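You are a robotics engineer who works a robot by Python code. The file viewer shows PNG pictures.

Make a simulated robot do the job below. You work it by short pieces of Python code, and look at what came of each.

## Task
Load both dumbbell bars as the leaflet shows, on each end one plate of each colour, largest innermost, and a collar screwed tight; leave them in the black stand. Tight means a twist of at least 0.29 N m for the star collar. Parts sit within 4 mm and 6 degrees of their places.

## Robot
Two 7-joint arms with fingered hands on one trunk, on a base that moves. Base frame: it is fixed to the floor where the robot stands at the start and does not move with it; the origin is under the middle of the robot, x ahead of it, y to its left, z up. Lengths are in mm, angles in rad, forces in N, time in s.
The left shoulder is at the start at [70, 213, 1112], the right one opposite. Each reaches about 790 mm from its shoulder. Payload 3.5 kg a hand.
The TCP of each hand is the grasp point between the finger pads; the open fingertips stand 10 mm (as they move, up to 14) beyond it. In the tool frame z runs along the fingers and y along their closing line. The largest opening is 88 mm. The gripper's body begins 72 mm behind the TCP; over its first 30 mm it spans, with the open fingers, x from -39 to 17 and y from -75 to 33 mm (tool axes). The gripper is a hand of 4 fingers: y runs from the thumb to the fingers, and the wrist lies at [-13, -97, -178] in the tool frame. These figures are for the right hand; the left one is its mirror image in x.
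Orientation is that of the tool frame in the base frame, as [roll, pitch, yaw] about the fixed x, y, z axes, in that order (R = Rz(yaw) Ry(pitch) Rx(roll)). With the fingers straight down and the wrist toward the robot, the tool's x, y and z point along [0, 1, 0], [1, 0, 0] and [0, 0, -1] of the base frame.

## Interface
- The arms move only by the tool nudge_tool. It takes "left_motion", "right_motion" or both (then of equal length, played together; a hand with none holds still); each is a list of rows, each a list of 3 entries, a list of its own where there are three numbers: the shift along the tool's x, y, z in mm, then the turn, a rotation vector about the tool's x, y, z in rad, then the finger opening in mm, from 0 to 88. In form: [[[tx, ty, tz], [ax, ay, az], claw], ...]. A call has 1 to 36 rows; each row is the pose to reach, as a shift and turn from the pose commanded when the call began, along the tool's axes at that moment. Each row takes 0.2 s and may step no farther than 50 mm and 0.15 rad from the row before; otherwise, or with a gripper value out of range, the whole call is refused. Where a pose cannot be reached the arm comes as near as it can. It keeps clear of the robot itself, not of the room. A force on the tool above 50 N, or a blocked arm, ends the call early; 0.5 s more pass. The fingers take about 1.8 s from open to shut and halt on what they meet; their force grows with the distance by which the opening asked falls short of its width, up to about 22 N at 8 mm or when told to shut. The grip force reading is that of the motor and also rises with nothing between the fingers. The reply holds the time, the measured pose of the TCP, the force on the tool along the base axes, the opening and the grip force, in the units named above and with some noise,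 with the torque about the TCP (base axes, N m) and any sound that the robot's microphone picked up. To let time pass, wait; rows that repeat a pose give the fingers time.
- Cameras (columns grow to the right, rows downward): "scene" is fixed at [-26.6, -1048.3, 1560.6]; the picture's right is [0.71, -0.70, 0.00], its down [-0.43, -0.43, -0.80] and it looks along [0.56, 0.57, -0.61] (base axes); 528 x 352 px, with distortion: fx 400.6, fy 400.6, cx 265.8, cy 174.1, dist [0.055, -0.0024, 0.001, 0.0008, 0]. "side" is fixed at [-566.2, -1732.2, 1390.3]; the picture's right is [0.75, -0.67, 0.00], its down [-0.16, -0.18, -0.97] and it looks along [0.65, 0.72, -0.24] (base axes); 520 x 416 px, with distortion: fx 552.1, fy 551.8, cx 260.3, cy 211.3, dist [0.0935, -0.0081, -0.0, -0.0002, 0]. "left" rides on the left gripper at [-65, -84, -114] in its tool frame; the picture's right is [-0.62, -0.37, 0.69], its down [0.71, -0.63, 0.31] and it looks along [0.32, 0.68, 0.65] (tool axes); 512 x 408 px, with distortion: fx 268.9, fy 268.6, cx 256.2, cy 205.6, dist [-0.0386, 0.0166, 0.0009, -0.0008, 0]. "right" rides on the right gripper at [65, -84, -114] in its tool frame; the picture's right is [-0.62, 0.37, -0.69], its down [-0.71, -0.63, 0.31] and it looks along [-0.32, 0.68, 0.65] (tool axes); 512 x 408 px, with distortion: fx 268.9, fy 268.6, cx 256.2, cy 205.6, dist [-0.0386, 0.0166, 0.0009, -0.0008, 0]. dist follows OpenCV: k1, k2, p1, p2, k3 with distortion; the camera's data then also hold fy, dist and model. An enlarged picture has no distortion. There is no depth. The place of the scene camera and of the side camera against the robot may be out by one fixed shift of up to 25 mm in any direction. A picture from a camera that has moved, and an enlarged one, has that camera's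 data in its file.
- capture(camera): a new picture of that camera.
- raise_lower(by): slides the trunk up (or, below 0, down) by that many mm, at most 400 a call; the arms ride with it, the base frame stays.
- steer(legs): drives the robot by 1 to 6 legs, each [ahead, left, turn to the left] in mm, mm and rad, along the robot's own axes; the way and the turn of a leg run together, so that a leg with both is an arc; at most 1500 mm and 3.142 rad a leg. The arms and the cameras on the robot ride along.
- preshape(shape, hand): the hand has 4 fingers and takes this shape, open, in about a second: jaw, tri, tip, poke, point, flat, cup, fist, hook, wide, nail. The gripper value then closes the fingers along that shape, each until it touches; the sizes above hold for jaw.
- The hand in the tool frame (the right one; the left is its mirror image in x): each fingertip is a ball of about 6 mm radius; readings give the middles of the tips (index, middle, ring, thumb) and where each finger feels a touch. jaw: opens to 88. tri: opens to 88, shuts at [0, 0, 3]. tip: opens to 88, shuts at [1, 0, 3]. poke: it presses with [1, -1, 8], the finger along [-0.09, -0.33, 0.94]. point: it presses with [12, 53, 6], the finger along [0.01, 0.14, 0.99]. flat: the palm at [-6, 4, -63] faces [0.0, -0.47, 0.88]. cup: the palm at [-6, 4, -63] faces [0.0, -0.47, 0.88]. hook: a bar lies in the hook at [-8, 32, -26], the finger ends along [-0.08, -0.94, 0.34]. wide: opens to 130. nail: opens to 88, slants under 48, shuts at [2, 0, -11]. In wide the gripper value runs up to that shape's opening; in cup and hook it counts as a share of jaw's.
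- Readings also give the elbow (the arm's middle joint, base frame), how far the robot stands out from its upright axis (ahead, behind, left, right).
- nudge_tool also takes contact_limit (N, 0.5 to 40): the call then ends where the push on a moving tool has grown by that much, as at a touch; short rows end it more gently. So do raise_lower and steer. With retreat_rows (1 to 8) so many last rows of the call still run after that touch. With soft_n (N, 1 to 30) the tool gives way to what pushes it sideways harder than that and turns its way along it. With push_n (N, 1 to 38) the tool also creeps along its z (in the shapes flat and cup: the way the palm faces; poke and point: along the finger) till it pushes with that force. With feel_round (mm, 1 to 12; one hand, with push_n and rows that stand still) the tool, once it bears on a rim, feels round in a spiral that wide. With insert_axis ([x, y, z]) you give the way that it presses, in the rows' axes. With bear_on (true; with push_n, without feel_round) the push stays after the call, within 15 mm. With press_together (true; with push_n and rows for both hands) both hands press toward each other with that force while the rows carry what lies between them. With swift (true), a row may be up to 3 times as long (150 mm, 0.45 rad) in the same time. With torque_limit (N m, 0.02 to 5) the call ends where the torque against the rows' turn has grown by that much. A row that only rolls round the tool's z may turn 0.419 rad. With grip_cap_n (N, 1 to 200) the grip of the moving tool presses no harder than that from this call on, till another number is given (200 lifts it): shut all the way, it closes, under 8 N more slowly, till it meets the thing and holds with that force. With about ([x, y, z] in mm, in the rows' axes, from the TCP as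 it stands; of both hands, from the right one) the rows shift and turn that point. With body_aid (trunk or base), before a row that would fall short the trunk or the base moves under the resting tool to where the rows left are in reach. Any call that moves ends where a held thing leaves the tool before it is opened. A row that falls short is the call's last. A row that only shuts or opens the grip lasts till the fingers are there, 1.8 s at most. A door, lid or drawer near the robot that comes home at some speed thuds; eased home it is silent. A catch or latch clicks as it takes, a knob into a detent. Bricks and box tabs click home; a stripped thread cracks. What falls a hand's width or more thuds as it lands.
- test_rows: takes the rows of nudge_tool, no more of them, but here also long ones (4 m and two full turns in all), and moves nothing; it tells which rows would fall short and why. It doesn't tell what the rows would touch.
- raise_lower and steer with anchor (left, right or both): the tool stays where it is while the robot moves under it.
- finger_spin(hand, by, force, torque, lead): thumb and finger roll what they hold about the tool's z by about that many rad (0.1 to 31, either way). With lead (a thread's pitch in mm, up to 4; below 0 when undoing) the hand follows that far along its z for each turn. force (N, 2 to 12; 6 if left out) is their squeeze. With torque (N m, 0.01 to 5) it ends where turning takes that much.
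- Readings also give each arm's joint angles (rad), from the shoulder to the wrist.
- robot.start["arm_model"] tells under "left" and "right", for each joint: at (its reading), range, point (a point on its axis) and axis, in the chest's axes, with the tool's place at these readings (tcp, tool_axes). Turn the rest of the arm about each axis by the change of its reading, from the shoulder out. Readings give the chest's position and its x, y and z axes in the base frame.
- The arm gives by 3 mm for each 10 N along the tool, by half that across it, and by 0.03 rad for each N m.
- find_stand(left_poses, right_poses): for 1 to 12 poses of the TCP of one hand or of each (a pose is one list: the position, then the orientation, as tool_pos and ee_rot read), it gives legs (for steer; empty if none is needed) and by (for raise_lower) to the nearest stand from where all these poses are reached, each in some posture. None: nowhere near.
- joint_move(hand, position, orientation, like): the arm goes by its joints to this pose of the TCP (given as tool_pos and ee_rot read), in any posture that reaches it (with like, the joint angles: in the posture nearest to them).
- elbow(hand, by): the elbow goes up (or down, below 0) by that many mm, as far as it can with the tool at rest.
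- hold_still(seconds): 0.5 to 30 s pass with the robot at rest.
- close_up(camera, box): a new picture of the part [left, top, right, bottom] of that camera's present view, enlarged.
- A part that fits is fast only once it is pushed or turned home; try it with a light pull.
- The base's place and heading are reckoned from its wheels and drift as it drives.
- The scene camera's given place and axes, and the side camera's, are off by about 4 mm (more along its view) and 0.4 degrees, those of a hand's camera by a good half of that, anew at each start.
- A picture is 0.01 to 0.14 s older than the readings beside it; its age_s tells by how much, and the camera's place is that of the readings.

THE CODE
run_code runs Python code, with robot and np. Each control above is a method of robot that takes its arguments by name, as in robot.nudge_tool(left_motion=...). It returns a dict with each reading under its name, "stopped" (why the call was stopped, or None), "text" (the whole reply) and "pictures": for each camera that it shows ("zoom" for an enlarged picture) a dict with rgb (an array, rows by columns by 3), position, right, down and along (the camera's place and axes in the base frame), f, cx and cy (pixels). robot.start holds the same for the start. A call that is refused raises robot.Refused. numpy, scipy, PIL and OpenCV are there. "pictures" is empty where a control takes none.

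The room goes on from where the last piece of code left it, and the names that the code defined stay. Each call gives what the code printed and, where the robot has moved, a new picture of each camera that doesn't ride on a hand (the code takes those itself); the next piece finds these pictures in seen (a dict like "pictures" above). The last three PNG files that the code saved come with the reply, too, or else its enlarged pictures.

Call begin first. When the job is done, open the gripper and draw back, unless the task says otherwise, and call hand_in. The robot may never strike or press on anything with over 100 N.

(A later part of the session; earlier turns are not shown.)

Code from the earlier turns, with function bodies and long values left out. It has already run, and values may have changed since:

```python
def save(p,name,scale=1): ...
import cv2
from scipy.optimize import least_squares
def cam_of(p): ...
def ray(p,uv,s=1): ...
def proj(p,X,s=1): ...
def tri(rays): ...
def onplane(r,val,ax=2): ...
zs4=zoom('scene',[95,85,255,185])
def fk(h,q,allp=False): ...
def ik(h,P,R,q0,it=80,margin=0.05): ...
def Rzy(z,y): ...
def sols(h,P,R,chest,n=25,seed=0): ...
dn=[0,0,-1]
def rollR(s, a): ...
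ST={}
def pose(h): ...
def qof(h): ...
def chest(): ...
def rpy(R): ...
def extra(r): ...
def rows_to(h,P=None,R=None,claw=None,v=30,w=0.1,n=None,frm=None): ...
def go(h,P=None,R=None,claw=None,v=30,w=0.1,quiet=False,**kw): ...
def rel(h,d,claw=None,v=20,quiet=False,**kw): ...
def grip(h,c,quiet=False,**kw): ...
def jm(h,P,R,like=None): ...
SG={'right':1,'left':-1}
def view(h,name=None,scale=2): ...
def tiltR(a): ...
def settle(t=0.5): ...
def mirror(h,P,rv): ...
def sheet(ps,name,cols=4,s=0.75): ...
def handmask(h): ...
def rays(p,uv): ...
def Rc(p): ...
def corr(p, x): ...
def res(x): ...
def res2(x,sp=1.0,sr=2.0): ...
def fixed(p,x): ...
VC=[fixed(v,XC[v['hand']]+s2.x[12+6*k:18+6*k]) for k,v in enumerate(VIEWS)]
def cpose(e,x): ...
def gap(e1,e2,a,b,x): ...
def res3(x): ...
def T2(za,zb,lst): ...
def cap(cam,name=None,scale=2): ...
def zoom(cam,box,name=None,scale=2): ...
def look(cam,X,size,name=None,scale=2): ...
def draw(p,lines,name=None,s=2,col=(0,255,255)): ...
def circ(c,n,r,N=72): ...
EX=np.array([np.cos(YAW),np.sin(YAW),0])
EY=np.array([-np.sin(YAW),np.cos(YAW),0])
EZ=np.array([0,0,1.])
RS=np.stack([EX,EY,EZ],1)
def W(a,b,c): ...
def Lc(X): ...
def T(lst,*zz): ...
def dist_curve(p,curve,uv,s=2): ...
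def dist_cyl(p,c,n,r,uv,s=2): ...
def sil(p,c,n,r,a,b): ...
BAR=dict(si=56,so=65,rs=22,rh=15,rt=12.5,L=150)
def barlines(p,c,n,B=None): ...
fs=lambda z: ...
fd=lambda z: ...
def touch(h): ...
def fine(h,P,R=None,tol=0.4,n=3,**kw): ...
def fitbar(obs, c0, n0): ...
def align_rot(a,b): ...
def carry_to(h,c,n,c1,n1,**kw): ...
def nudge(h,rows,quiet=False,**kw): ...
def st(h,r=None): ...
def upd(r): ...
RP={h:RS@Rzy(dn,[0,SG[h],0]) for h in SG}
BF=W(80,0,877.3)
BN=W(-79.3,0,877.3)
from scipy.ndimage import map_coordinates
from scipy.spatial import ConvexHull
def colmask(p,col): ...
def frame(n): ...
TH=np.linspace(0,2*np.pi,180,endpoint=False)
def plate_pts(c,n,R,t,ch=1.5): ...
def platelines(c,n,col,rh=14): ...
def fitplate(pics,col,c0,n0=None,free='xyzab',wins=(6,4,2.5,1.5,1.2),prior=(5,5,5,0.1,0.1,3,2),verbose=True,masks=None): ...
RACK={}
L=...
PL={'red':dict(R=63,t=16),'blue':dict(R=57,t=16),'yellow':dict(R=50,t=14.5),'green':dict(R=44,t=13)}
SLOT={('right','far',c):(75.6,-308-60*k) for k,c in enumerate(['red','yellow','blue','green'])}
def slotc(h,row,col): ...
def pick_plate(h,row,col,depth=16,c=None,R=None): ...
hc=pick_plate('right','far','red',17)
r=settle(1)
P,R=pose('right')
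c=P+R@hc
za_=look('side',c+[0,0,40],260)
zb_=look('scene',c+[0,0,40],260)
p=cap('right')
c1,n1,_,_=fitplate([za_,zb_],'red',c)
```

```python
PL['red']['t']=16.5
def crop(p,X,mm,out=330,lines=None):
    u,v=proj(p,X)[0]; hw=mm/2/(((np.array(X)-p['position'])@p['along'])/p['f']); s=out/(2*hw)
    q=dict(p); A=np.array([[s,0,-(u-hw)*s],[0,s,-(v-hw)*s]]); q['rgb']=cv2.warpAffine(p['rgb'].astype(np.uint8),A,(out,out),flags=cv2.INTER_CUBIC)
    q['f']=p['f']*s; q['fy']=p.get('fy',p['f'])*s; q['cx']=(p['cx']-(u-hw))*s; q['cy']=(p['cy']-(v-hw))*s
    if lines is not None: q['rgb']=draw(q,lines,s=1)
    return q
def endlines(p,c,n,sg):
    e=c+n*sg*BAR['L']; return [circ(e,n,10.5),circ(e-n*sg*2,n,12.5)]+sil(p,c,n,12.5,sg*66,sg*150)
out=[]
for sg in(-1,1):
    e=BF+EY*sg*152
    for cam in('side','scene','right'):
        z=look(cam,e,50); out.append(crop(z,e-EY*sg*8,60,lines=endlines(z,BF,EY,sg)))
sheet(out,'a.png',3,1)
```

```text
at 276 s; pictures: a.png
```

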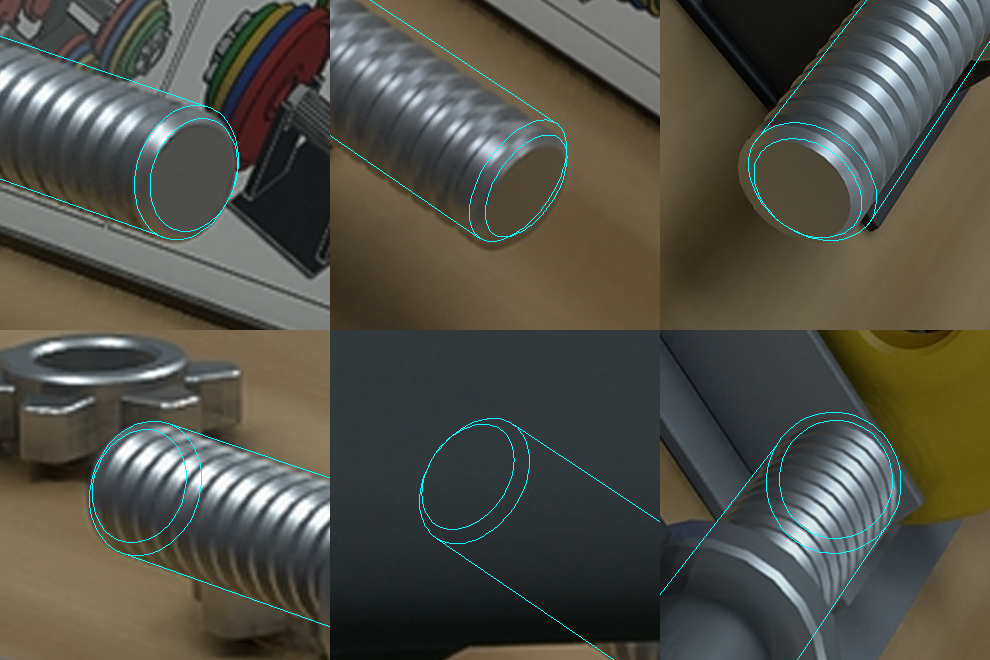

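```python
def gradimg(p,sig=0.8):
    a=cv2.GaussianBlur(np.log(p['rgb'].astype(np.float32)+15),(0,0),sig)
    return cv2.Sobel(a,cv2.CV_32F,1,0,ksize=3)/8,cv2.Sobel(a,cv2.CV_32F,0,1,ksize=3)/8
def edge_search(items,rng=(3,3,3),step=0.5,prior=4.0):
    # items: (pic,[curves]); returns the shift (stand axes) with the best edge support
    g=np.stack(np.meshgrid(*[np.arange(-r,r+1e-6,step) if r>0 else [0.] for r in rng],indexing='ij'),-1).reshape(-1,3); pre=[]
    for p,curves in items:
        gx,gy=gradimg(p,max(0.7,0.25*p['f']/((curves[0][0]-p['position'])@p['along'])))
        for C in curves:
            uv=proj(p,C); tg=np.gradient(uv,axis=0); tg/=np.linalg.norm(tg,axis=1)[:,None]; nr=np.c_[tg[:,1],-tg[:,0]]
            J=np.stack([((proj(p,C+a)-uv)*nr).sum(1) for a in (EX,EY,EZ)],1)
            m=np.abs(J).max()*1.8*max(rng)+2; ts=np.linspace(-m,m,161); Q=uv[:,None]+ts[None,:,None]*nr[:,None]
            E=np.sqrt(sum((map_coordinates(gx[...,k],[Q[...,1],Q[...,0]],order=1)*nr[:,:1]+map_coordinates(gy[...,k],[Q[...,1],Q[...,0]],order=1)*nr[:,1:])**2 for k in range(3)))
            E=E/(E.max(1,keepdims=True)+0.03); pre.append((J,E,m))
    def score(g):
        s=0
        for J,E,m in pre:
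            k=np.clip((g@J.T+m)/(2*m)*160,0,159.99); i=k.astype(int); f=k-i; r=np.arange(len(J))
            s=s+(E[r,i]*(1-f)+E[r,i+1]*f).sum(1)
        return s/sum(len(J) for J,_,_ in pre)-0.02*(g**2).sum(1)/prior**2
    b=g[np.argmax(score(g))]; g2=b+g*0.2; s=score(g2); return g2[np.argmax(s)],s.max()
def endface(pics,e,n=None,rng=(3,3,3),r=10.3):
    n=EY if n is None else n
    d,s=edge_search([(p,[circ(e,n,r,90)]) for p in pics],rng); return e+RS@d,s
e=BF-EY*152; zz=[look(cam,e,50) for cam in('side','scene','right')]
for r_ in (9.8,10.1,10.4,10.7):
    e1,s=endface(zz[:2],e,r=r_); e2,s2_=endface(zz,e,r=r_); e3,s3_=endface(zz[2:],e1,rng=(3,0,3),r=r_); print(r_,Lc(e1),round(s,3),Lc(e2),round(s2_,3),Lc(e3),round(s3_,3))
```

```text
9.8 [  77.8 -154.2  878.1] 0.459 [  79.3 -152.8  876.2] 0.41 [  78.9 -154.2  877.4] 0.311
10.1 [  77.8 -153.9  877.5] 0.551 [  79.1 -152.7  875.8] 0.47 [  78.9 -153.9  876.6] 0.429
10.4 [  78.  -153.7  877.3] 0.593 [  78.9 -152.7  875.6] 0.494 [  78.7 -153.7  876.3] 0.567
10.7 [  78.  -153.6  877. ] 0.567 [  78.  -153.6  876.6] 0.481 [  78.5 -153.6  876.1] 0.517
at 276 s; pictures: 374_zoom.png, 375_zoom.png, 377_zoom.png
```

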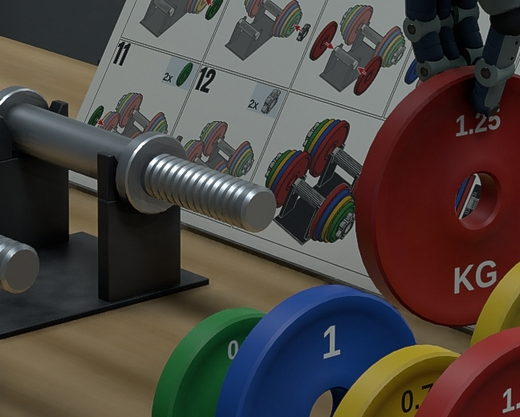

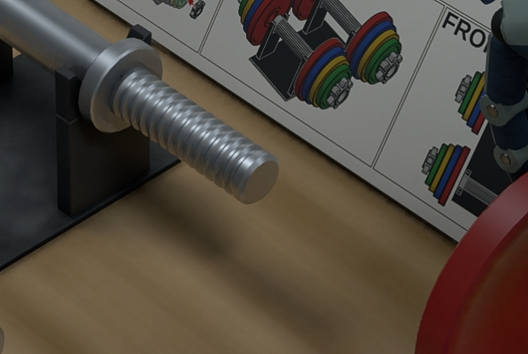

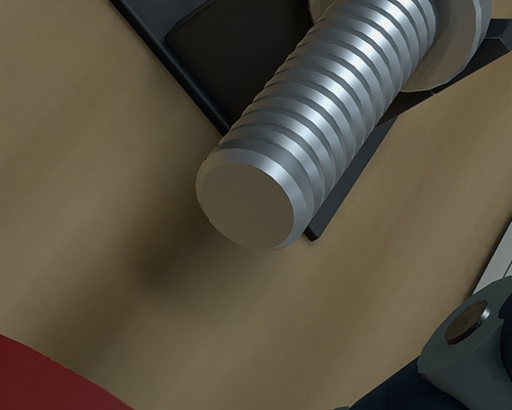

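```python
def measure_plate(h,col,c,n,cams=('side','scene'),show=None,hand=True):
    zz=[look(cam,c,PL[col]['R']*2.6) for cam in cams]; out={}
    if hand:
        p=cap(h); r=fitplate([p],col,c,n,verbose=False); out['hand']=r[:2]; c,n=r[:2]; print('   hand ',Lc(c).round(1),(RS.T@n).round(3),len(fitplate.obs[0][1]))
    if zz:
        r=fitplate(zz,col,c,n,verbose=False,wins=(3,2,1.5,1.2) if hand else (6,4,2.5,1.5,1.2))
        if r is not None: out['fixed']=r[:2]; print('   fixed',Lc(r[0]).round(1),(RS.T@r[1]).round(3),[len(o[1]) for o in fitplate.obs])
    out['pics']=zz+([p] if hand else [])
    return out
E=W(78.1,-153.7,877.3)
carry_to('right',c1,n1,W(78,-185,925),EY,v=12,quiet=True)
carry_to('right',W(78,-185,925),EY,W(78,-178,877.3),EY,v=8); settle(1)
m=measure_plate('right','red',W(78,-178,877.3),EY)
for i in range(2):
    c,n=m['fixed']
    carry_to('right',c,n,E-EY*15,EY,v=3,quiet=True); settle(1); st('right')
    m=measure_plate('right','red',E-EY*15,EY)
    if np.linalg.norm((m['fixed'][0]-E+EY*15))<0.5: break
c,n=m['fixed']
sheet([crop(z,c,170,500,platelines(c,n,'red')+endlines(z,E+EY*152,EY,-1)) for z in m['pics']],'a.png',3,1)
```

```text
r P [ 574.6 -532.   929. ] loc [  78.5 -177.8  929. ] z [-0.006  0.014 -1.   ] y [-0.105  0.994  0.015] F [  0.    0.  -12.1] T [0.03 0.02 0.04] gap 8.0 g 22.3 
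   hand  [  80.7 -177.   876.2] [-0.049  0.999  0.004] 160
   fixed [  79.1 -179.6  876.6] [-0.047  0.999  0.002] [119, 149]
r P [ 573.3 -520.   930.3] loc [  76.6 -165.9  930.3] z [-0.006  0.007 -1.   ] y [-0.059  0.998  0.008] F [ -0.3  -0.2 -13. ] T [ 0.02  0.04 -0.03] gap 8.0 g 21.7 
   hand  [  78.7 -167.8  876.1] [ 0.043  0.999 -0.002] 158
   fixed [  78.  -168.6  877.8] [ 0.044  0.999 -0.002] [124, 151]
r P [ 573.  -520.7  929.6] loc [  76.3 -166.6  929.6] z [-0.009  0.007 -1.   ] y [-0.101  0.995  0.008] F [  0.1   0.4 -12.3] T [0.04 0.04 0.04] gap 8.0 g 22.0 
   hand  [  79.2 -166.1  875.8] [ 0.001  1.    -0.001] 159
   fixed [  77.5 -169.2  877.2] [ 0.002  1.    -0.001] [121, 152]
at 287 s; pictures: scene, side, a.png
```

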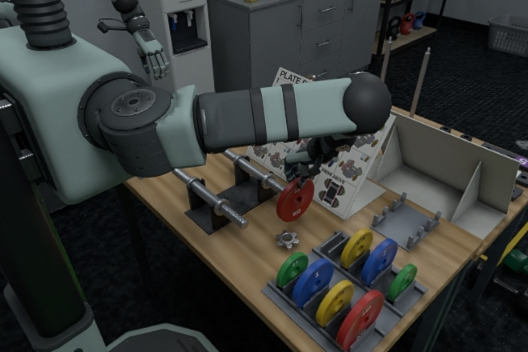

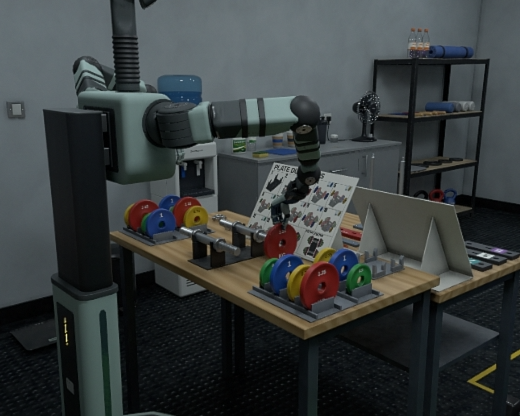

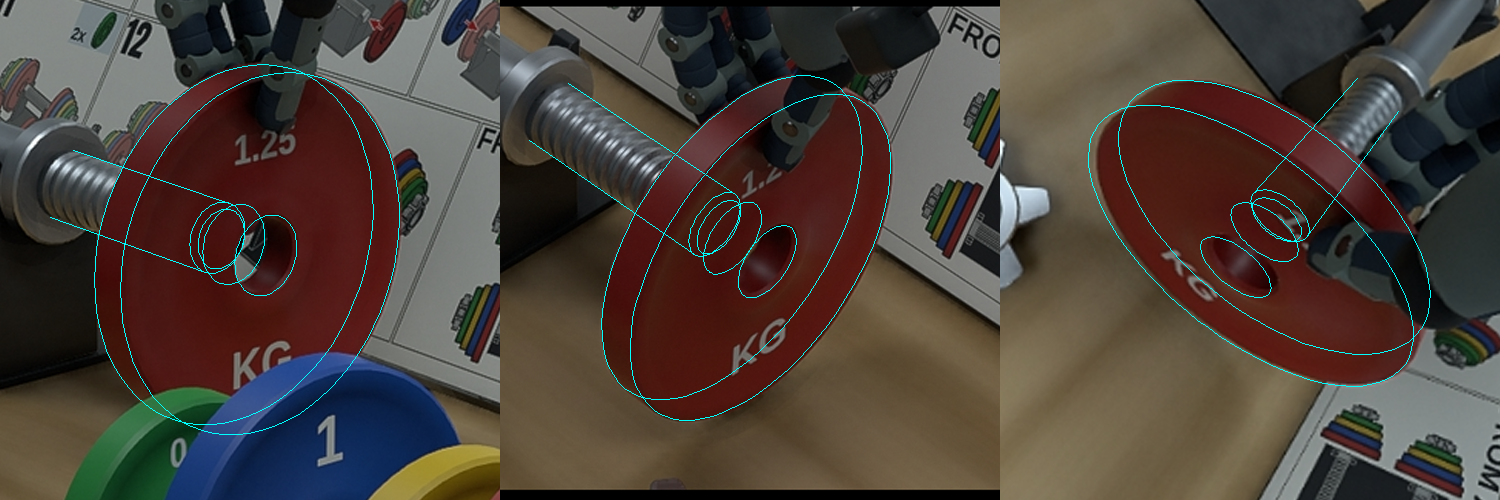

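```python
def mf(h): return RS.T@np.array(ST[h+'_mean force'])
def slide(h,P0,dists,lim=5,axis=None,v=3):
    ax=EY*SG[h] if axis is None else axis
    for d in dists:
        r=go(h,P0+ax*d,None,v=v,contact_limit=lim,quiet=True); settle()
        print('   d',d,'err',(RS.T@(pose(h)[0]-P0-ax*d)).round(1),'F',mf(h).round(1),'gap',ST[h+'_finger_gap'])
        if r['stopped']: return False
    return True
P,R=pose('right'); P0=P+(E-c)   # TCP when the plate's middle is at the bar's end
ok=slide('right',P0,[-11,-6,-1,5,12,20])
c_=pose('right')[0]-P0+E; m=measure_plate('right','red',c_,EY,hand=False); c,n=m['fixed']
sheet([crop(z,c,170,500,platelines(c,n,'red')+endlines(z,E+EY*152,EY,-1)) for z in m['pics']],'a.png',3,1)
```

```text
d -11 err [-1.  -0.9 -0.4] F [ -0.2  -0.1 -12. ] gap 8.0
   d -6 err [-0.3 -0.1  0.3] F [ -0.3  -0.1 -12.2] gap 8.1
r P [ 575.7 -505.5  929.3] loc [  78.3 -151.3  929.3] z [-0.009  0.007 -1.   ] y [-0.101  0.995  0.008] F [ -0.8  -0.8 -10.6] T [ 0.06  0.02 -0.01] gap 8.1 g 21.9 STOP stopped in row 3 (right hand): the force on the tool changed by as much as was asked; the 
   d -1 err [ 1.4  0.6 -0.5] F [ -1.    0.1 -10.7] gap 8.1
   fixed [  77.7 -154.8  876.8] [-0.017  1.    -0.006] [123, 153]
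at 292 s; pictures: scene, side, a.png
```

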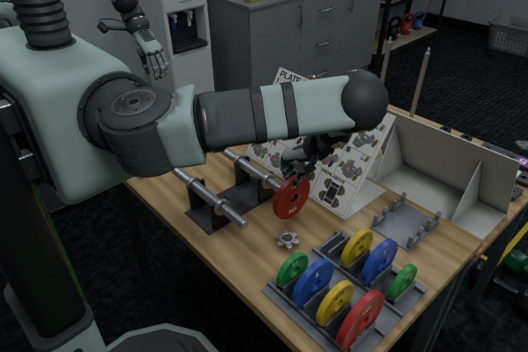

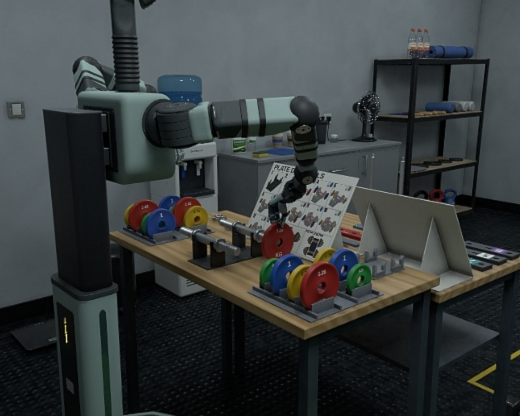

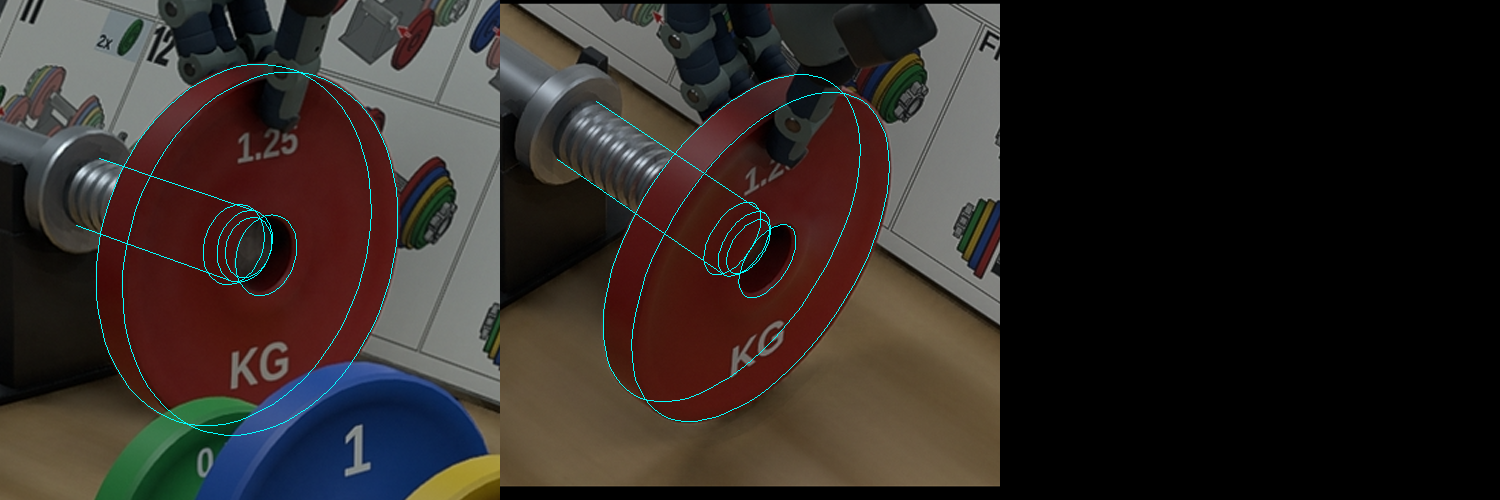

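```python
P0=P0+EZ*0.3+EX*0.4
ok=slide('right',P0,[5,12,20,30,42],lim=10)
c_=pose('right')[0]-P0+E; m=measure_plate('right','red',c_,EY,hand=False); c,n=m['fixed']
sheet([crop(z,c,170,500,platelines(c,n,'red')+endlines(z,E+EY*152,EY,-1)) for z in m['pics']],'a.png',2,1)
```

```text
d 5 err [ 1.2 -1.3 -0.9] F [ -0.4  -0.  -12.2] gap 8.1
   d 12 err [ 0.1 -1.4  0.9] F [  0.3  -0.2 -12.1] gap 8.1
   d 20 err [-0.1  2.   1.2] F [  0.1   0.  -12.4] gap 7.9
   d 30 err [-1.2 -1.5  0.1] F [ 0.4 -0.1 -9.9] gap 7.9
   d 42 err [-1.2 -0.4  0.4] F [ 0.7 -1.  -8.7] gap 7.9
   fixed [  77.9 -112.6  876.7] [ 0.01  1.   -0.02] [171, 148]
at 300 s; pictures: scene, side, a.png
```

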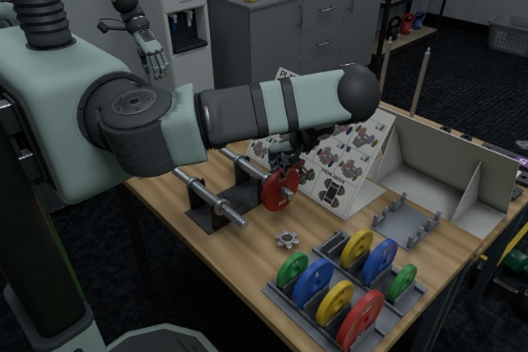

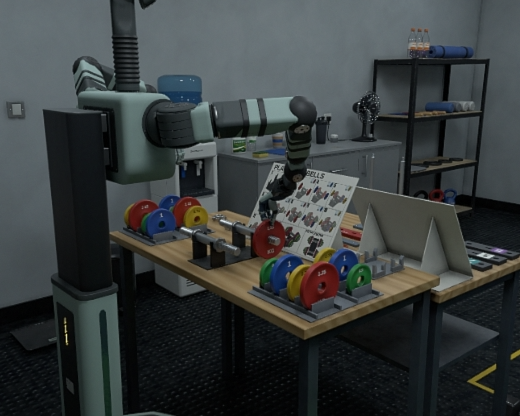

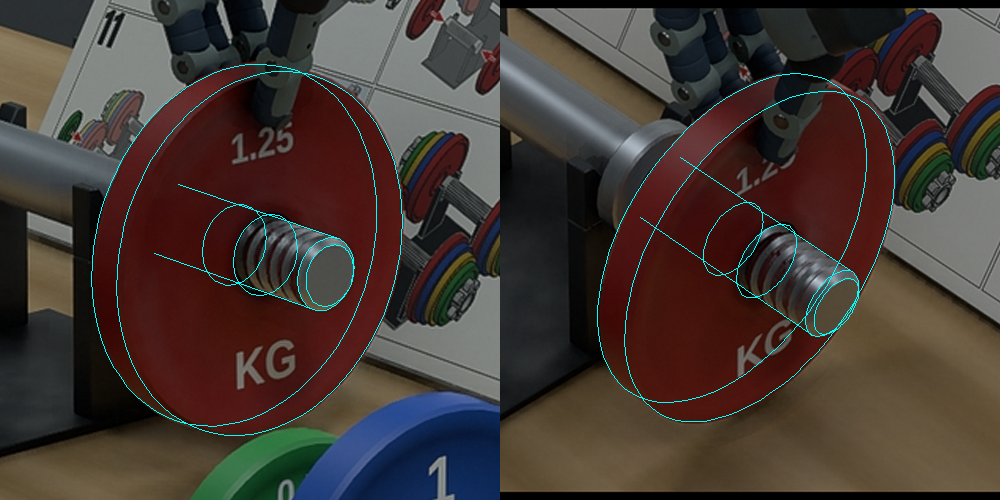

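```python
P0=P0+EZ*0.4+EX*0.6
ok=slide('right',P0,[54,66,74],lim=10)
ok=slide('right',P0,[80],lim=5,v=1.5)
grip('right',27); settle(); print(ST['right_fingertips'],mf('right'))
rel('right',[0,0,40],v=8,contact_limit=6)
m=measure_plate('right','red',E+EY*78,EY,hand=False); c,n=m['fixed']
zz=[look(cam,E,50) for cam in('side','scene')]; E1,s=endface(zz,E,r=10.4,rng=(3,4,3)); print(Lc(E1),s,'plate from end',(c-E1)@EY)
sheet([crop(z,c,170,500,platelines(c,n,'red')+endlines(z,E1+EY*152,EY,-1)) for z in m['pics']],'a.png',2,1)
```

```text
d 54 err [-0.3 -0.1  0.3] F [-1.2 -1.  -9.7] gap 7.9
   d 66 err [ 2.   1.2 -0.8] F [-0.5 -2.6 -4.6] gap 7.6
   d 74 err [-0.6 -1.3  0. ] F [ 0.5 -2.3 -4.1] gap 7.6
   d 80 err [ 0.3 -0.7 -0.4] F [-0.2 -4.6 -5.1] gap 7.9
r P [ 580.1 -425.   930.5] loc [ 79.  -70.6 930.5] z [-0.007  0.008 -1.   ] y [-0.097  0.995  0.009] F [ 0.   0.2 -0.1] T [ 0.03 -0.01  0.01] gap 26.7 g 0.1 
[[4.0, 18.3, 2.5], [-10.0, 19.5, 2.2], [-22.6, 19.9, 0.1], [0.1, -20.0, 3.2]] [-0.16   0.223 -0.32 ]
r P [ 579.8 -426.4  967.6] loc [ 78.8 -72.1 967.6] z [-0.007  0.008 -1.   ] y [-0.097  0.995  0.009] F [-0.6  0.1 -0.3] T [ 0.02  0.   -0.01] gap 26.8 g 0.1 
   fixed [ 77.7 -76.9 876.6] [-0.004  1.    -0.001] [158, 147]
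[  78.1 -153.7  877.3] 0.5431362771752346 plate from end 76.78216631788013
at 314 s; pictures: scene, side, a.png
```

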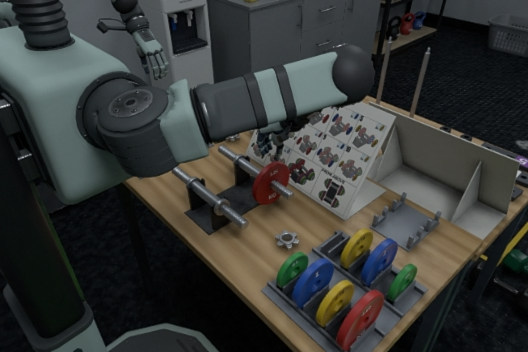

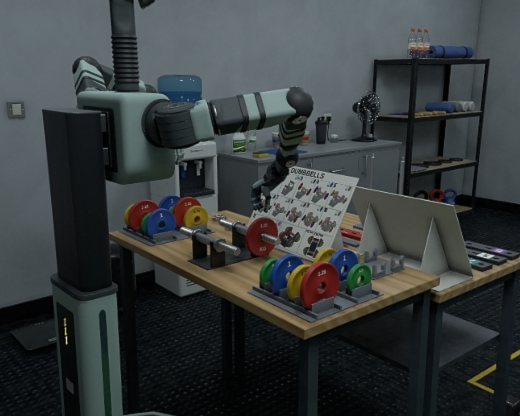

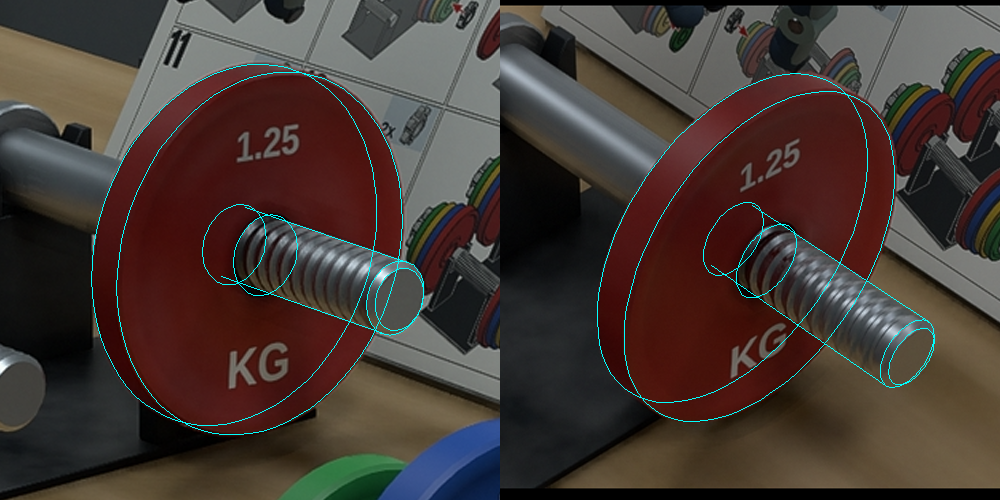

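```python
go('right',[520,-600,1010],RP['right'],quiet=True)
r=upd(robot.elbow(hand='right',by=120)); print(ST['right_elbow'],qof('right'))
go('left',W(76,330,1020),RP['left'],claw=32); settle(); print(qof('left'),ST['left_elbow'])
za_=look('side',W(0,400,865),290); p=cap('left')
for row,x,cols in (('far',75.6,['yellow','red','green','blue']),('near',-74,['blue','green','red','yellow'])):
    for k,col in enumerate(cols):
        c0=W(x,308+60*k,806.6+PL[col]['R'])
        RACK['left',row,col]=fitplate([za_,fs(zs4),p,VC[10],VC[17],VC[18],VC[19]],col,c0,free='xyzab',wins=(7,5,4,2.5,1.5,1.2))
L=[]
for (h,row,col),(c,n,R,t) in RACK.items():
    if h=='left': L+=platelines(c,n,col)[:2]
draw(p,L+barlines(p,BF,EY),'a.png')
```

```text
[379.0, -713.4, 1434.4] [ 2.395  0.487 -0.195  1.951 -0.459 -0.578 -1.789]
l P [ 594.9  -24.6 1021.5] loc [  75.4  330.  1021.5] z [-0.004 -0.001 -1.   ] y [ 0.003 -1.     0.001] F [-0.2  0.4 -1.5] T [-0.03  0.    0.  ] gap 32.1 g 0.0 
[ 2.215  0.864  0.346  1.456  0.372 -1.    -2.292] [368.0, 72.3, 1364.5]
yellow loc [ 74.2 309.8 858.2] n [ 0.031  0.998 -0.045] R 50.0 t 14.5 N [117, 123, 71, 58, 83, 76, 50] med 0.53
red    loc [ 74.  368.7 868. ] n [ 0.005  0.998 -0.055] R 63.0 t 16.5 N [86, 116, 83, 97, 150, 117, 109] med 0.75
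green  loc [ 74.2 431.2 850. ] n [-0.001  1.    -0.01 ] R 44.0 t 13.0 N [16, 55, 38, 31, 140, 175, 83] med 0.65
blue   loc [ 74.3 491.3 862.7] n [0.003 1.    0.012] R 57.0 t 16.0 N [61, 113, 36, 151] med 0.28
blue   loc [-75.2 310.6 862.6] n [ 0.005  1.    -0.024] R 57.0 t 16.0 N [110, 98, 80, 157, 147, 100, 152] med 0.38
green  loc [-76.1 370.  850.4] n [ 0.004  1.    -0.007] R 44.0 t 13.0 N [58, 51, 105, 99, 109, 122] med 0.33
red    loc [-75.7 431.  867.8] n [-0.007  1.     0.001] R 63.0 t 16.5 N [105, 98, 49, 95, 59] med 0.46
yellow loc [-73.4 495.9 857. ] n [0.03  0.992 0.126] R 50.0 t 14.5 N [53, 27, 64] med 0.20
at 320 s; pictures: scene, side, a.png
```

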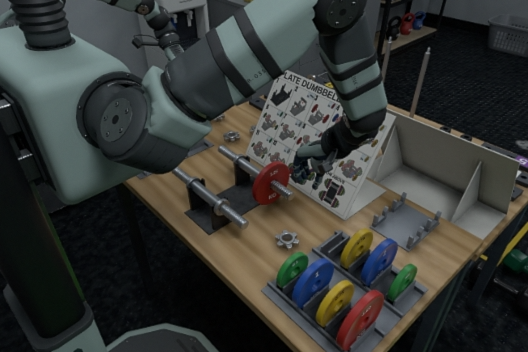

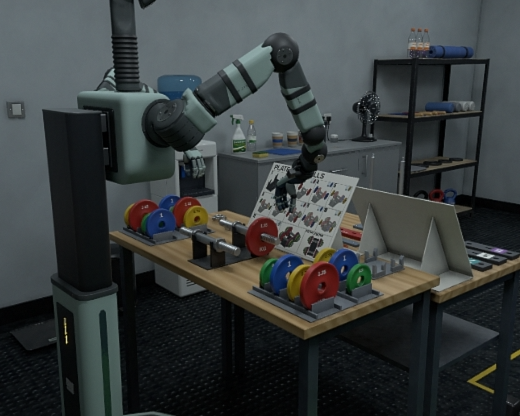

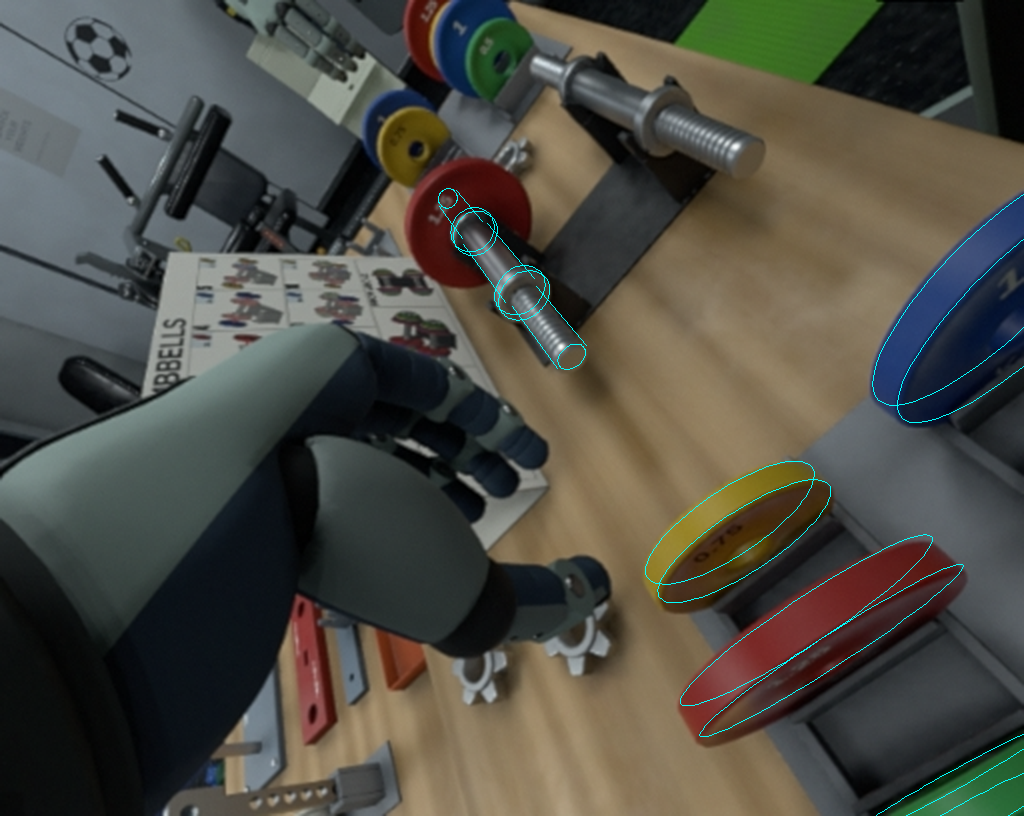

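```python
SLOT.update({('left','far',c):(74.2,310.3+60*k) for k,c in enumerate(['yellow','red','green','blue'])})
SLOT.update({('left','near',c):(-75.5,310.5+60*k) for k,c in enumerate(['blue','green','red','yellow'])})
hc=pick_plate('left','far','red',17)
r=rel('left',[0,0,112],v=8); r=settle(1); print(r['left_mean force'],r.get('left_touch'))
P,R=pose('left'); c=P+R@hc
m=measure_plate('left','red',c,EY,cams=('side',))
c,n=m['hand']
carry_to('left',c,n,W(80,235,981),EY,v=12,quiet=True); carry_to('left',W(80,235,981),EY,W(80,225,890),EY,v=10); settle(1)
m=measure_plate('left','red',W(80,225,890),EY)
def backcurves(p,e,sg,ln=25):
    n=EY*sg; c=e-n*2; v=c-p['position']; m=np.cross(v,n); m/=np.linalg.norm(m); w=np.cross(m,n); w=w*np.sign(w@v)*-1
    t=np.linspace(0,np.pi,40); arc=c+12.4*(np.cos(t)[:,None]*m+np.sin(t)[:,None]*w)
    if ((proj(p,arc[20])-proj(p,c))@(proj(p,c+n)-proj(p,c)).T).item()<0: arc=c+12.4*(np.cos(t)[:,None]*m-np.sin(t)[:,None]*w)
    return [arc]+[c+s*12.2*m-n*np.linspace(0,ln,25)[:,None] for s in(1,-1)]
e=W(80,150.5,877.3); zz=[look(cam,e,50) for cam in('side','scene','left')]
d,s=edge_search([(z,backcurves(z,e,1)) for z in zz[:2]]); EL=e+RS@d; print('fixed',Lc(EL),s)
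e3,s=endface(zz[2:],EL,rng=(3,0,3),r=10.4); print('hand',Lc(e3),s)
c,n=m['fixed']
sheet([crop(z,EL,60,330,backcurves(z,EL,1)) for z in zz[:2]]+[crop(zz[2],EL,60,330,[circ(EL,EY,10.4)])]+[crop(z,c,170,330,platelines(c,n,'red')) for z in m['pics']],'a.png',3,1)
```

```text
l P [593.   16.3 954.5] loc [ 71.6 370.8 954.5] z [-0.     0.002 -1.   ] y [ 0.002 -1.    -0.002] F [-0.1 -0.3  0.1] T [ 0.01 -0.01  0.01] gap 32.1 g 0.0 
l P [593.3  15.8 918.1] loc [ 71.9 370.3 918.1] z [-0.     0.002 -1.   ] y [ 0.002 -1.    -0.002] F [ 0.5  0.  -0.2] T [ 0.   -0.02 -0.02] gap 32.1 g 0.0 
l P [593.8  15.4 918.2] loc [ 72.5 369.9 918.2] z [-0.005 -0.006 -1.   ] y [ 0.003 -1.     0.006] F [ 1.  -0.2 -0.2] T [ 0.   -0.05  0.06] gap 8.7 g 21.7 
   touch [[-13.6, 4.7, 3.8], [9.2, 5.0, 3.2], [22.9, 5.5, 0.5], [-2.6, -11.1, 2.1]] tips [[-12.9, 8.2, 3.3], [8.6, 9.6, 2.2], [23.3, 9.6, -0.5], [-2.0, -13.7, 2.7]]
l P [ 594.5   15.  1030.1] loc [  73.2  369.6 1030.1] z [-0.005 -0.004 -1.   ] y [ 0.001 -1.     0.004] F [ -0.3  -0.7 -12.4] T [-0.02  0.03 -0.06] gap 8.2 g 22.6 
[-0.1, -0.15, -12.37] [[-6.1, 6.3, 2.7], [9.8, 6.7, 2.6], [23.9, 8.2, -0.2], [4.2, -10.8, 2.0]]
   hand  [ 74.8 372.6 974.2] [0.074 0.997 0.006] 160
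   fixed [ 67.  358.9 977.2] [0.07  0.997 0.03 ] [163]
l P [ 591.7 -134.8  953.7] loc [ 77.3 219.8 953.7] z [ 0.001 -0.01  -1.   ] y [ 0.067 -0.998  0.01 ] F [-0.2  0.3 -0.6] T [0.   0.01 0.01] gap 0.1 g 12.7 STOP stopped in row 12 (left hand): the held thing left the tool; the commanded pose is now the
   hand  [ 34.6 227.1 883.1] [-0.006  0.027 -1.   ] 66
   fixed [ 34.6 225.5 880.7] [ 0.02   0.027 -0.999] [3]
fixed [ 79.  151.6 877.2] 0.7058942119631576
hand [ 79.9 151.6 874. ] 0.41608201854665866
at 343 s; pictures: scene, side, a.png
```

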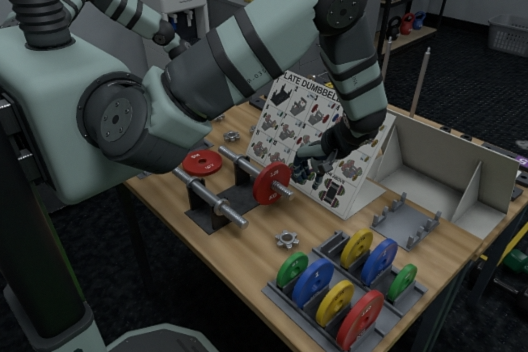

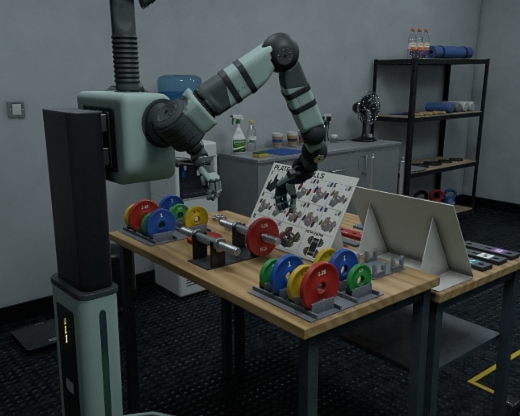

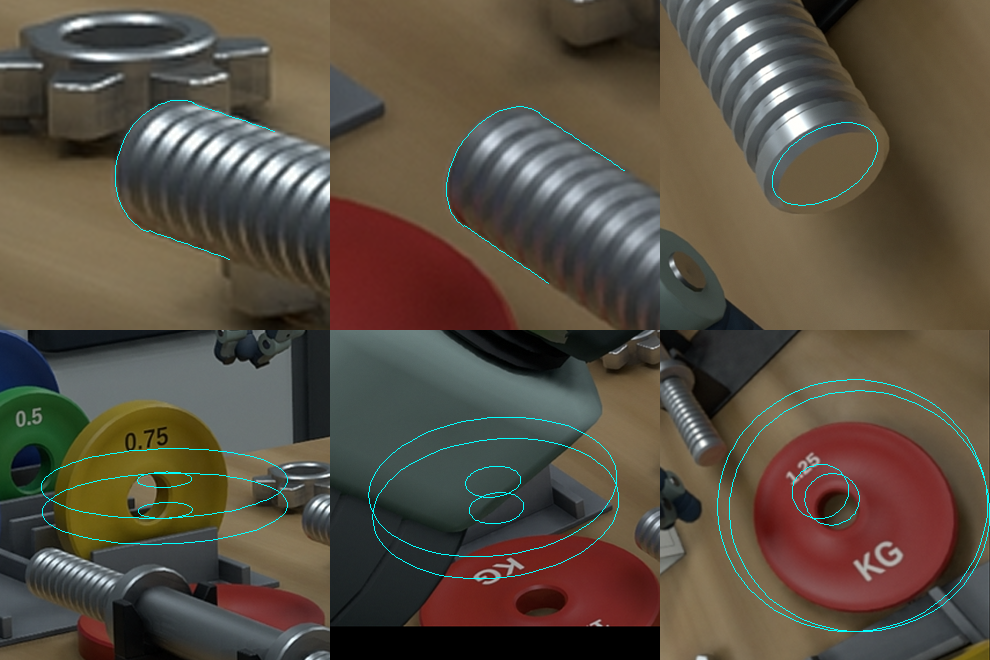

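```python
grip('left',60,quiet=True); settle()
p=cap('left'); c0=onplane(ray(p,proj(p,W(34.6,227,883))[0]),809); 
m_=colmask(p,'red')>0; n_,lab,stt,cen=cv2.connectedComponentsWithStats(m_.astype(np.uint8)); k=1+np.argmax(stt[1:,4]); c0=onplane(ray(p,cen[k]),812); print(Lc(c0))
def frame(n):
    n=np.array(n,float); n/=np.linalg.norm(n); a=np.cross(n,[0,0,1.] if abs(n[2])<0.9 else [1.,0,0]); a/=np.linalg.norm(a); return a,n,np.cross(a,n)
za_=look('side',c0+[0,0,30],260,'b.png'); zb_=look('scene',c0,220,'c.png')
r=fitplate([p,zb_,za_],'red',c0,EZ,free='xyz',wins=(10,6,4,2.5,1.5)); FALL=r[0]
draw(p,platelines(r[0],r[1],'red')+barlines(p,BN,EY),'a.png')
```

```text
[ 34.349 221.714 812.   ]
red    loc [ 45.4 211.4 808.6] n [0. 0. 1.] R 63.0 t 16.5 N [182, 182, 80] med 0.37
at 345 s; pictures: scene, side, b.png, c.png, a.png
```

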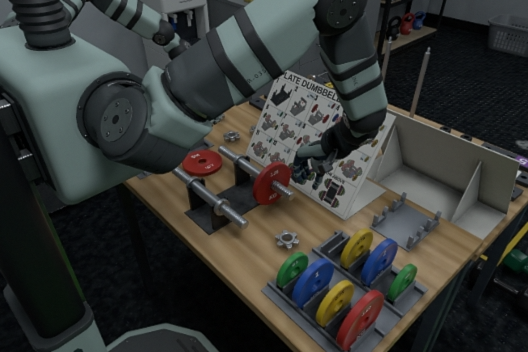

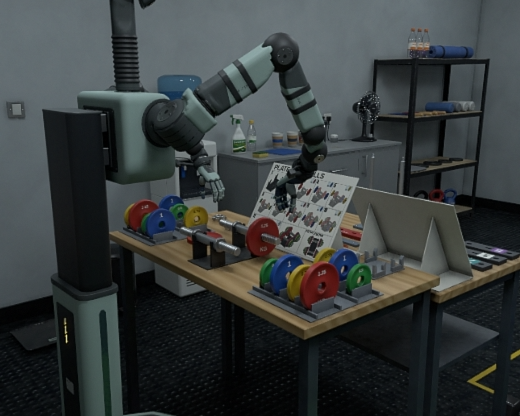

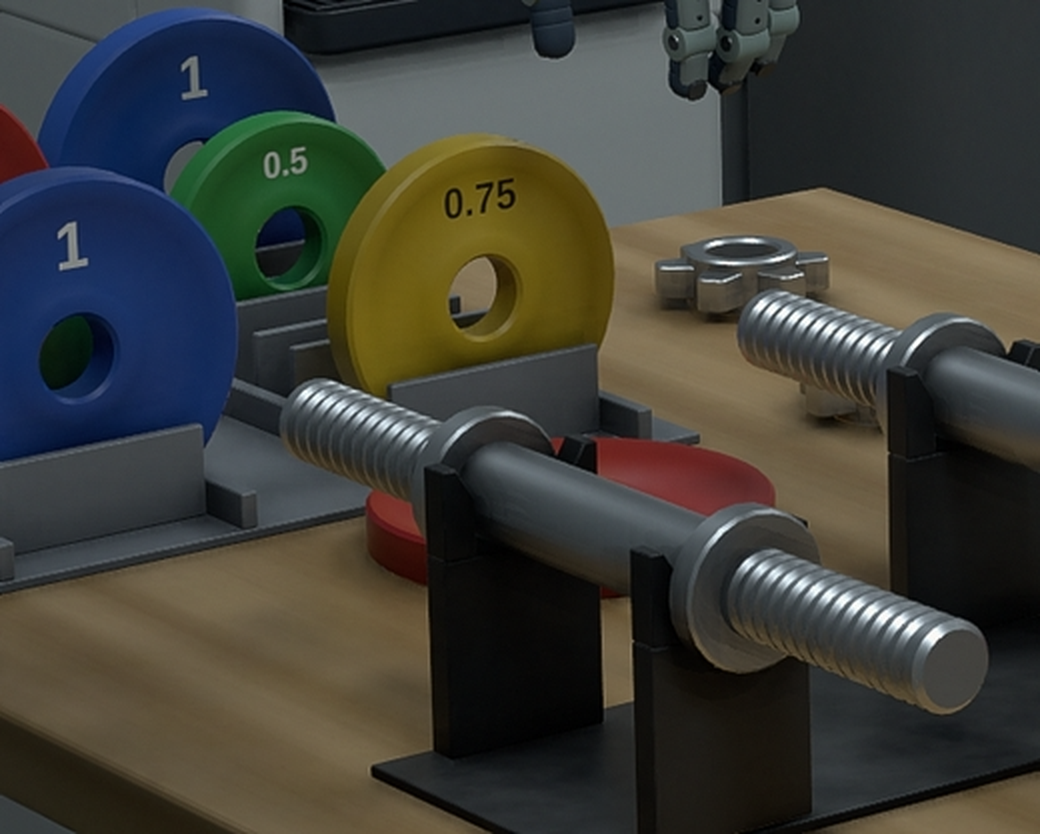

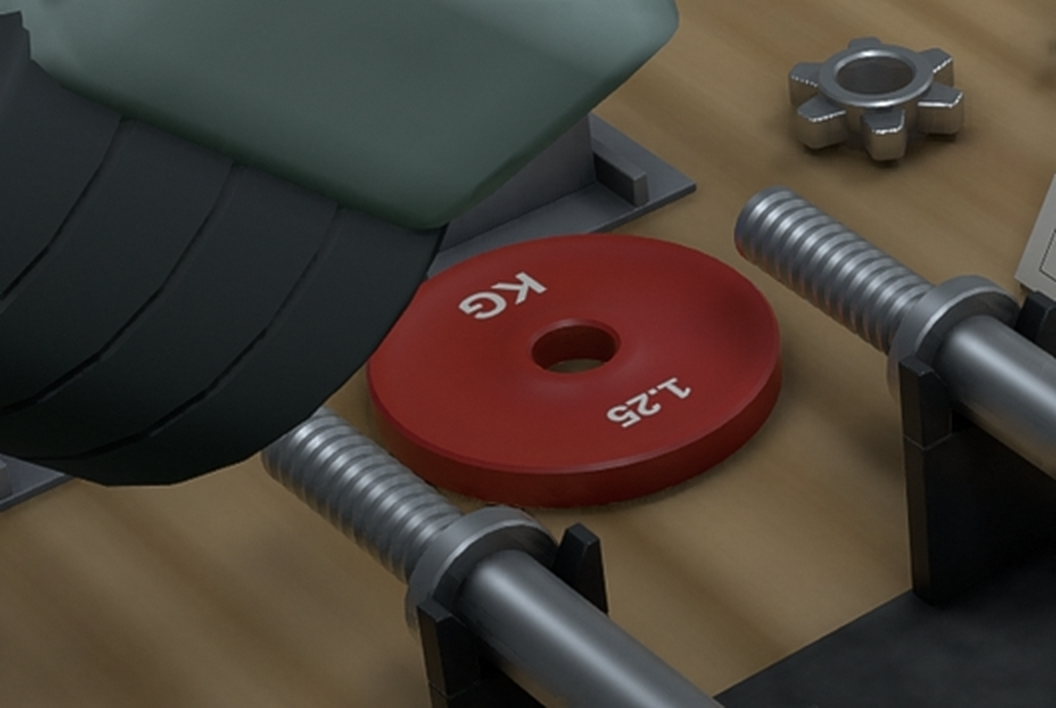

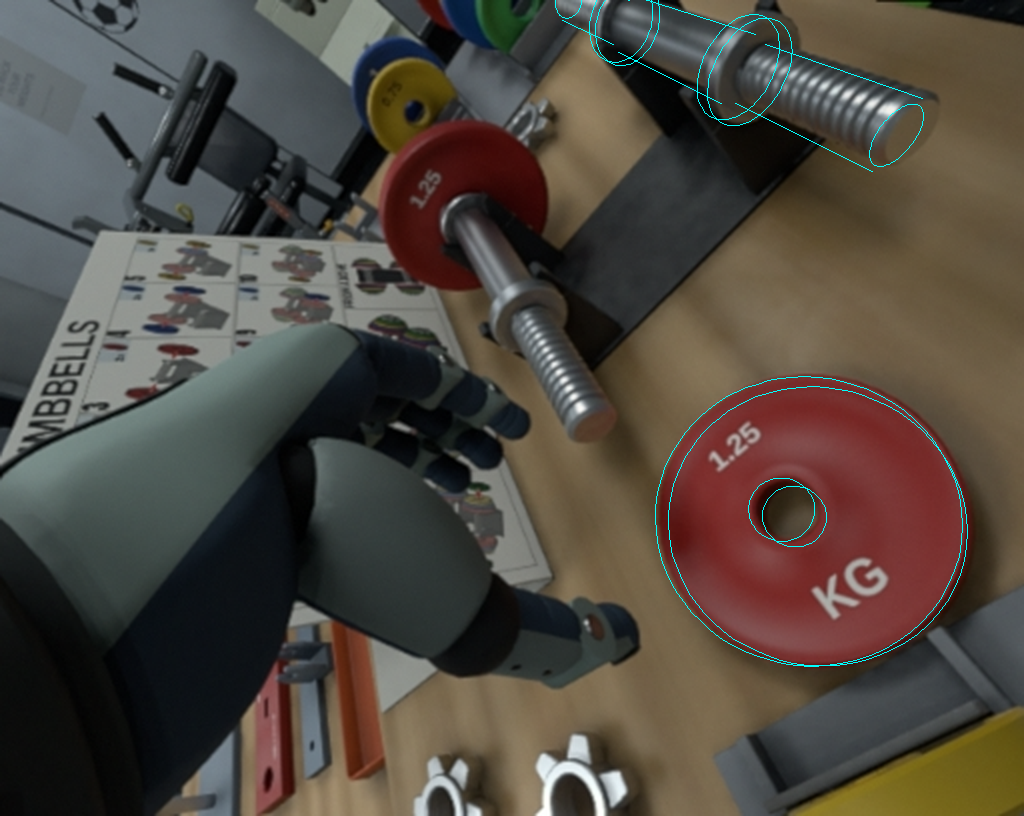

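```python
go('left',W(60,300,1000),RP['left'],claw=32,quiet=True)
go('left',W(-77,430,1000),quiet=True)
hc=pick_plate('left','near','red',17)
P0,R0=pose('left')
for i in range(10):
    nudge('left',[[[0,0,1.5],[0,0,0],0]],quiet=True); r=settle()
    print(i,(RS.T@(pose('left')[0]-P0)).round(1),mf('left').round(1),r['left_finger_gap'],r['left_grasp_force'],r['left_fingertips'])
    if mf('left')[2]>30: break
p=cap('left'); fitplate([p],'red',slotc('left','near','red')); save(p,'a.png',1.5)
```

```text
l P [445.8  83.  955.8] loc [-78.5 430.6 955.8] z [-0.     0.001 -1.   ] y [ 0.003 -1.    -0.001] F [-0.1 -0.6 -0.4] T [ 0.01 -0.02  0.01] gap 31.9 g 0.0 
l P [447.4  81.8 918.6] loc [-76.8 429.5 918.6] z [ 0.003  0.005 -1.   ] y [-0.005 -1.    -0.005] F [ 0.  -0.9  1. ] T [-0.02  0.03  0.01] gap 31.9 g 0.1 
l P [447.1  82.4 920. ] loc [-77.2 430.1 920. ] z [ 0.003  0.005 -1.   ] y [-0.008 -1.    -0.005] F [-0.4 -1.2  0.3] T [-0.08  0.04 -0.07] gap 5.2 g 22.1 
   touch [[-4.6, 5.6, 4.2], [11.2, 4.9, 3.1], [23.5, 5.2, 1.2], [0.1, -11.3, 2.5]] tips [[-4.8, 8.3, 4.7], [10.0, 9.1, 3.5], [24.0, 7.5, 1.3], [-0.2, -13.6, 2.9]]
0 [ 0.  -0.3 -0.3] [-0.2 -1.3  4. ] 5.2 21.7 [[-4.8, 8.3, 4.7], [10.0, 9.1, 3.5], [23.2, 8.4, -0.6], [-1.2, -14.2, 3.4]]
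1 [-0.1 -0.3 -0.5] [ 0.6 -1.8  6.1] 5.2 22.5 [[-4.8, 8.2, 3.4], [10.0, 9.1, 3.5], [23.2, 8.4, -0.6], [0.0, -13.9, 3.2]]
2 [ 0.8 -1.9 -2.8] [ 0.7 -0.2  9.5] 5.5 22.0 [[-4.8, 8.2, 3.4], [9.9, 7.5, 3.4], [23.2, 8.4, -0.6], [0.0, -13.9, 3.2]]
3 [ 0.7 -2.  -2.9] [ 0.8  0.1 11.4] 5.6 22.2 [[-4.8, 8.2, 3.4], [9.9, 7.5, 3.4], [23.2, 8.4, -0.6], [0.0, -13.9, 3.2]]
4 [ 0.8 -1.3 -2.8] [ 0.4  0.9 15.3] 5.7 22.4 [[-4.8, 8.2, 3.4], [9.9, 7.5, 3.4], [23.2, 8.4, -0.6], [0.0, -13.9, 3.2]]
5 [ 1.  -1.8 -3.3] [-0.4  0.8 18.4] 7.5 22.0 [[-4.8, 8.2, 3.4], [8.7, 7.8, 2.9], [22.9, 7.2, 0.3], [-1.1, -15.4, 2.1]]
6 [ 1.1 -1.6 -3.3] [-0.3  0.3 18.7] 7.5 22.3 [[-4.8, 8.2, 3.4], [8.7, 7.8, 2.9], [23.0, 8.3, -0.7], [-1.1, -15.4, 2.1]]
7 [-0.6 -2.1 -3.1] [-0.5  0.3 22.8] 7.2 22.0 [[-4.8, 8.2, 3.4], [9.0, 8.1, 2.6], [22.7, 7.6, 1.3], [-1.1, -15.4, 2.1]]
8 [-0.4 -2.8 -4.2] [-1.9  0.2 23.7] 7.6 21.5 [[-5.5, 6.8, 4.3], [9.5, 6.4, 2.3], [23.4, 7.2, -0.3], [-1.1, -15.4, 2.1]]
9 [ 0.3 -3.  -5.7] [-1.1 -0.6 24. ] 7.6 21.8 [[-5.5, 6.8, 4.3], [8.6, 7.7, 2.0], [23.4, 7.2, -0.3], [-1.1, -15.4, 2.1]]
red    loc [-73.5 431.4 868.9] n [-0.021  1.    -0.007] R 63.0 t 16.5 N [116] med 0.14
at 370 s; pictures: scene, side, a.png
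```

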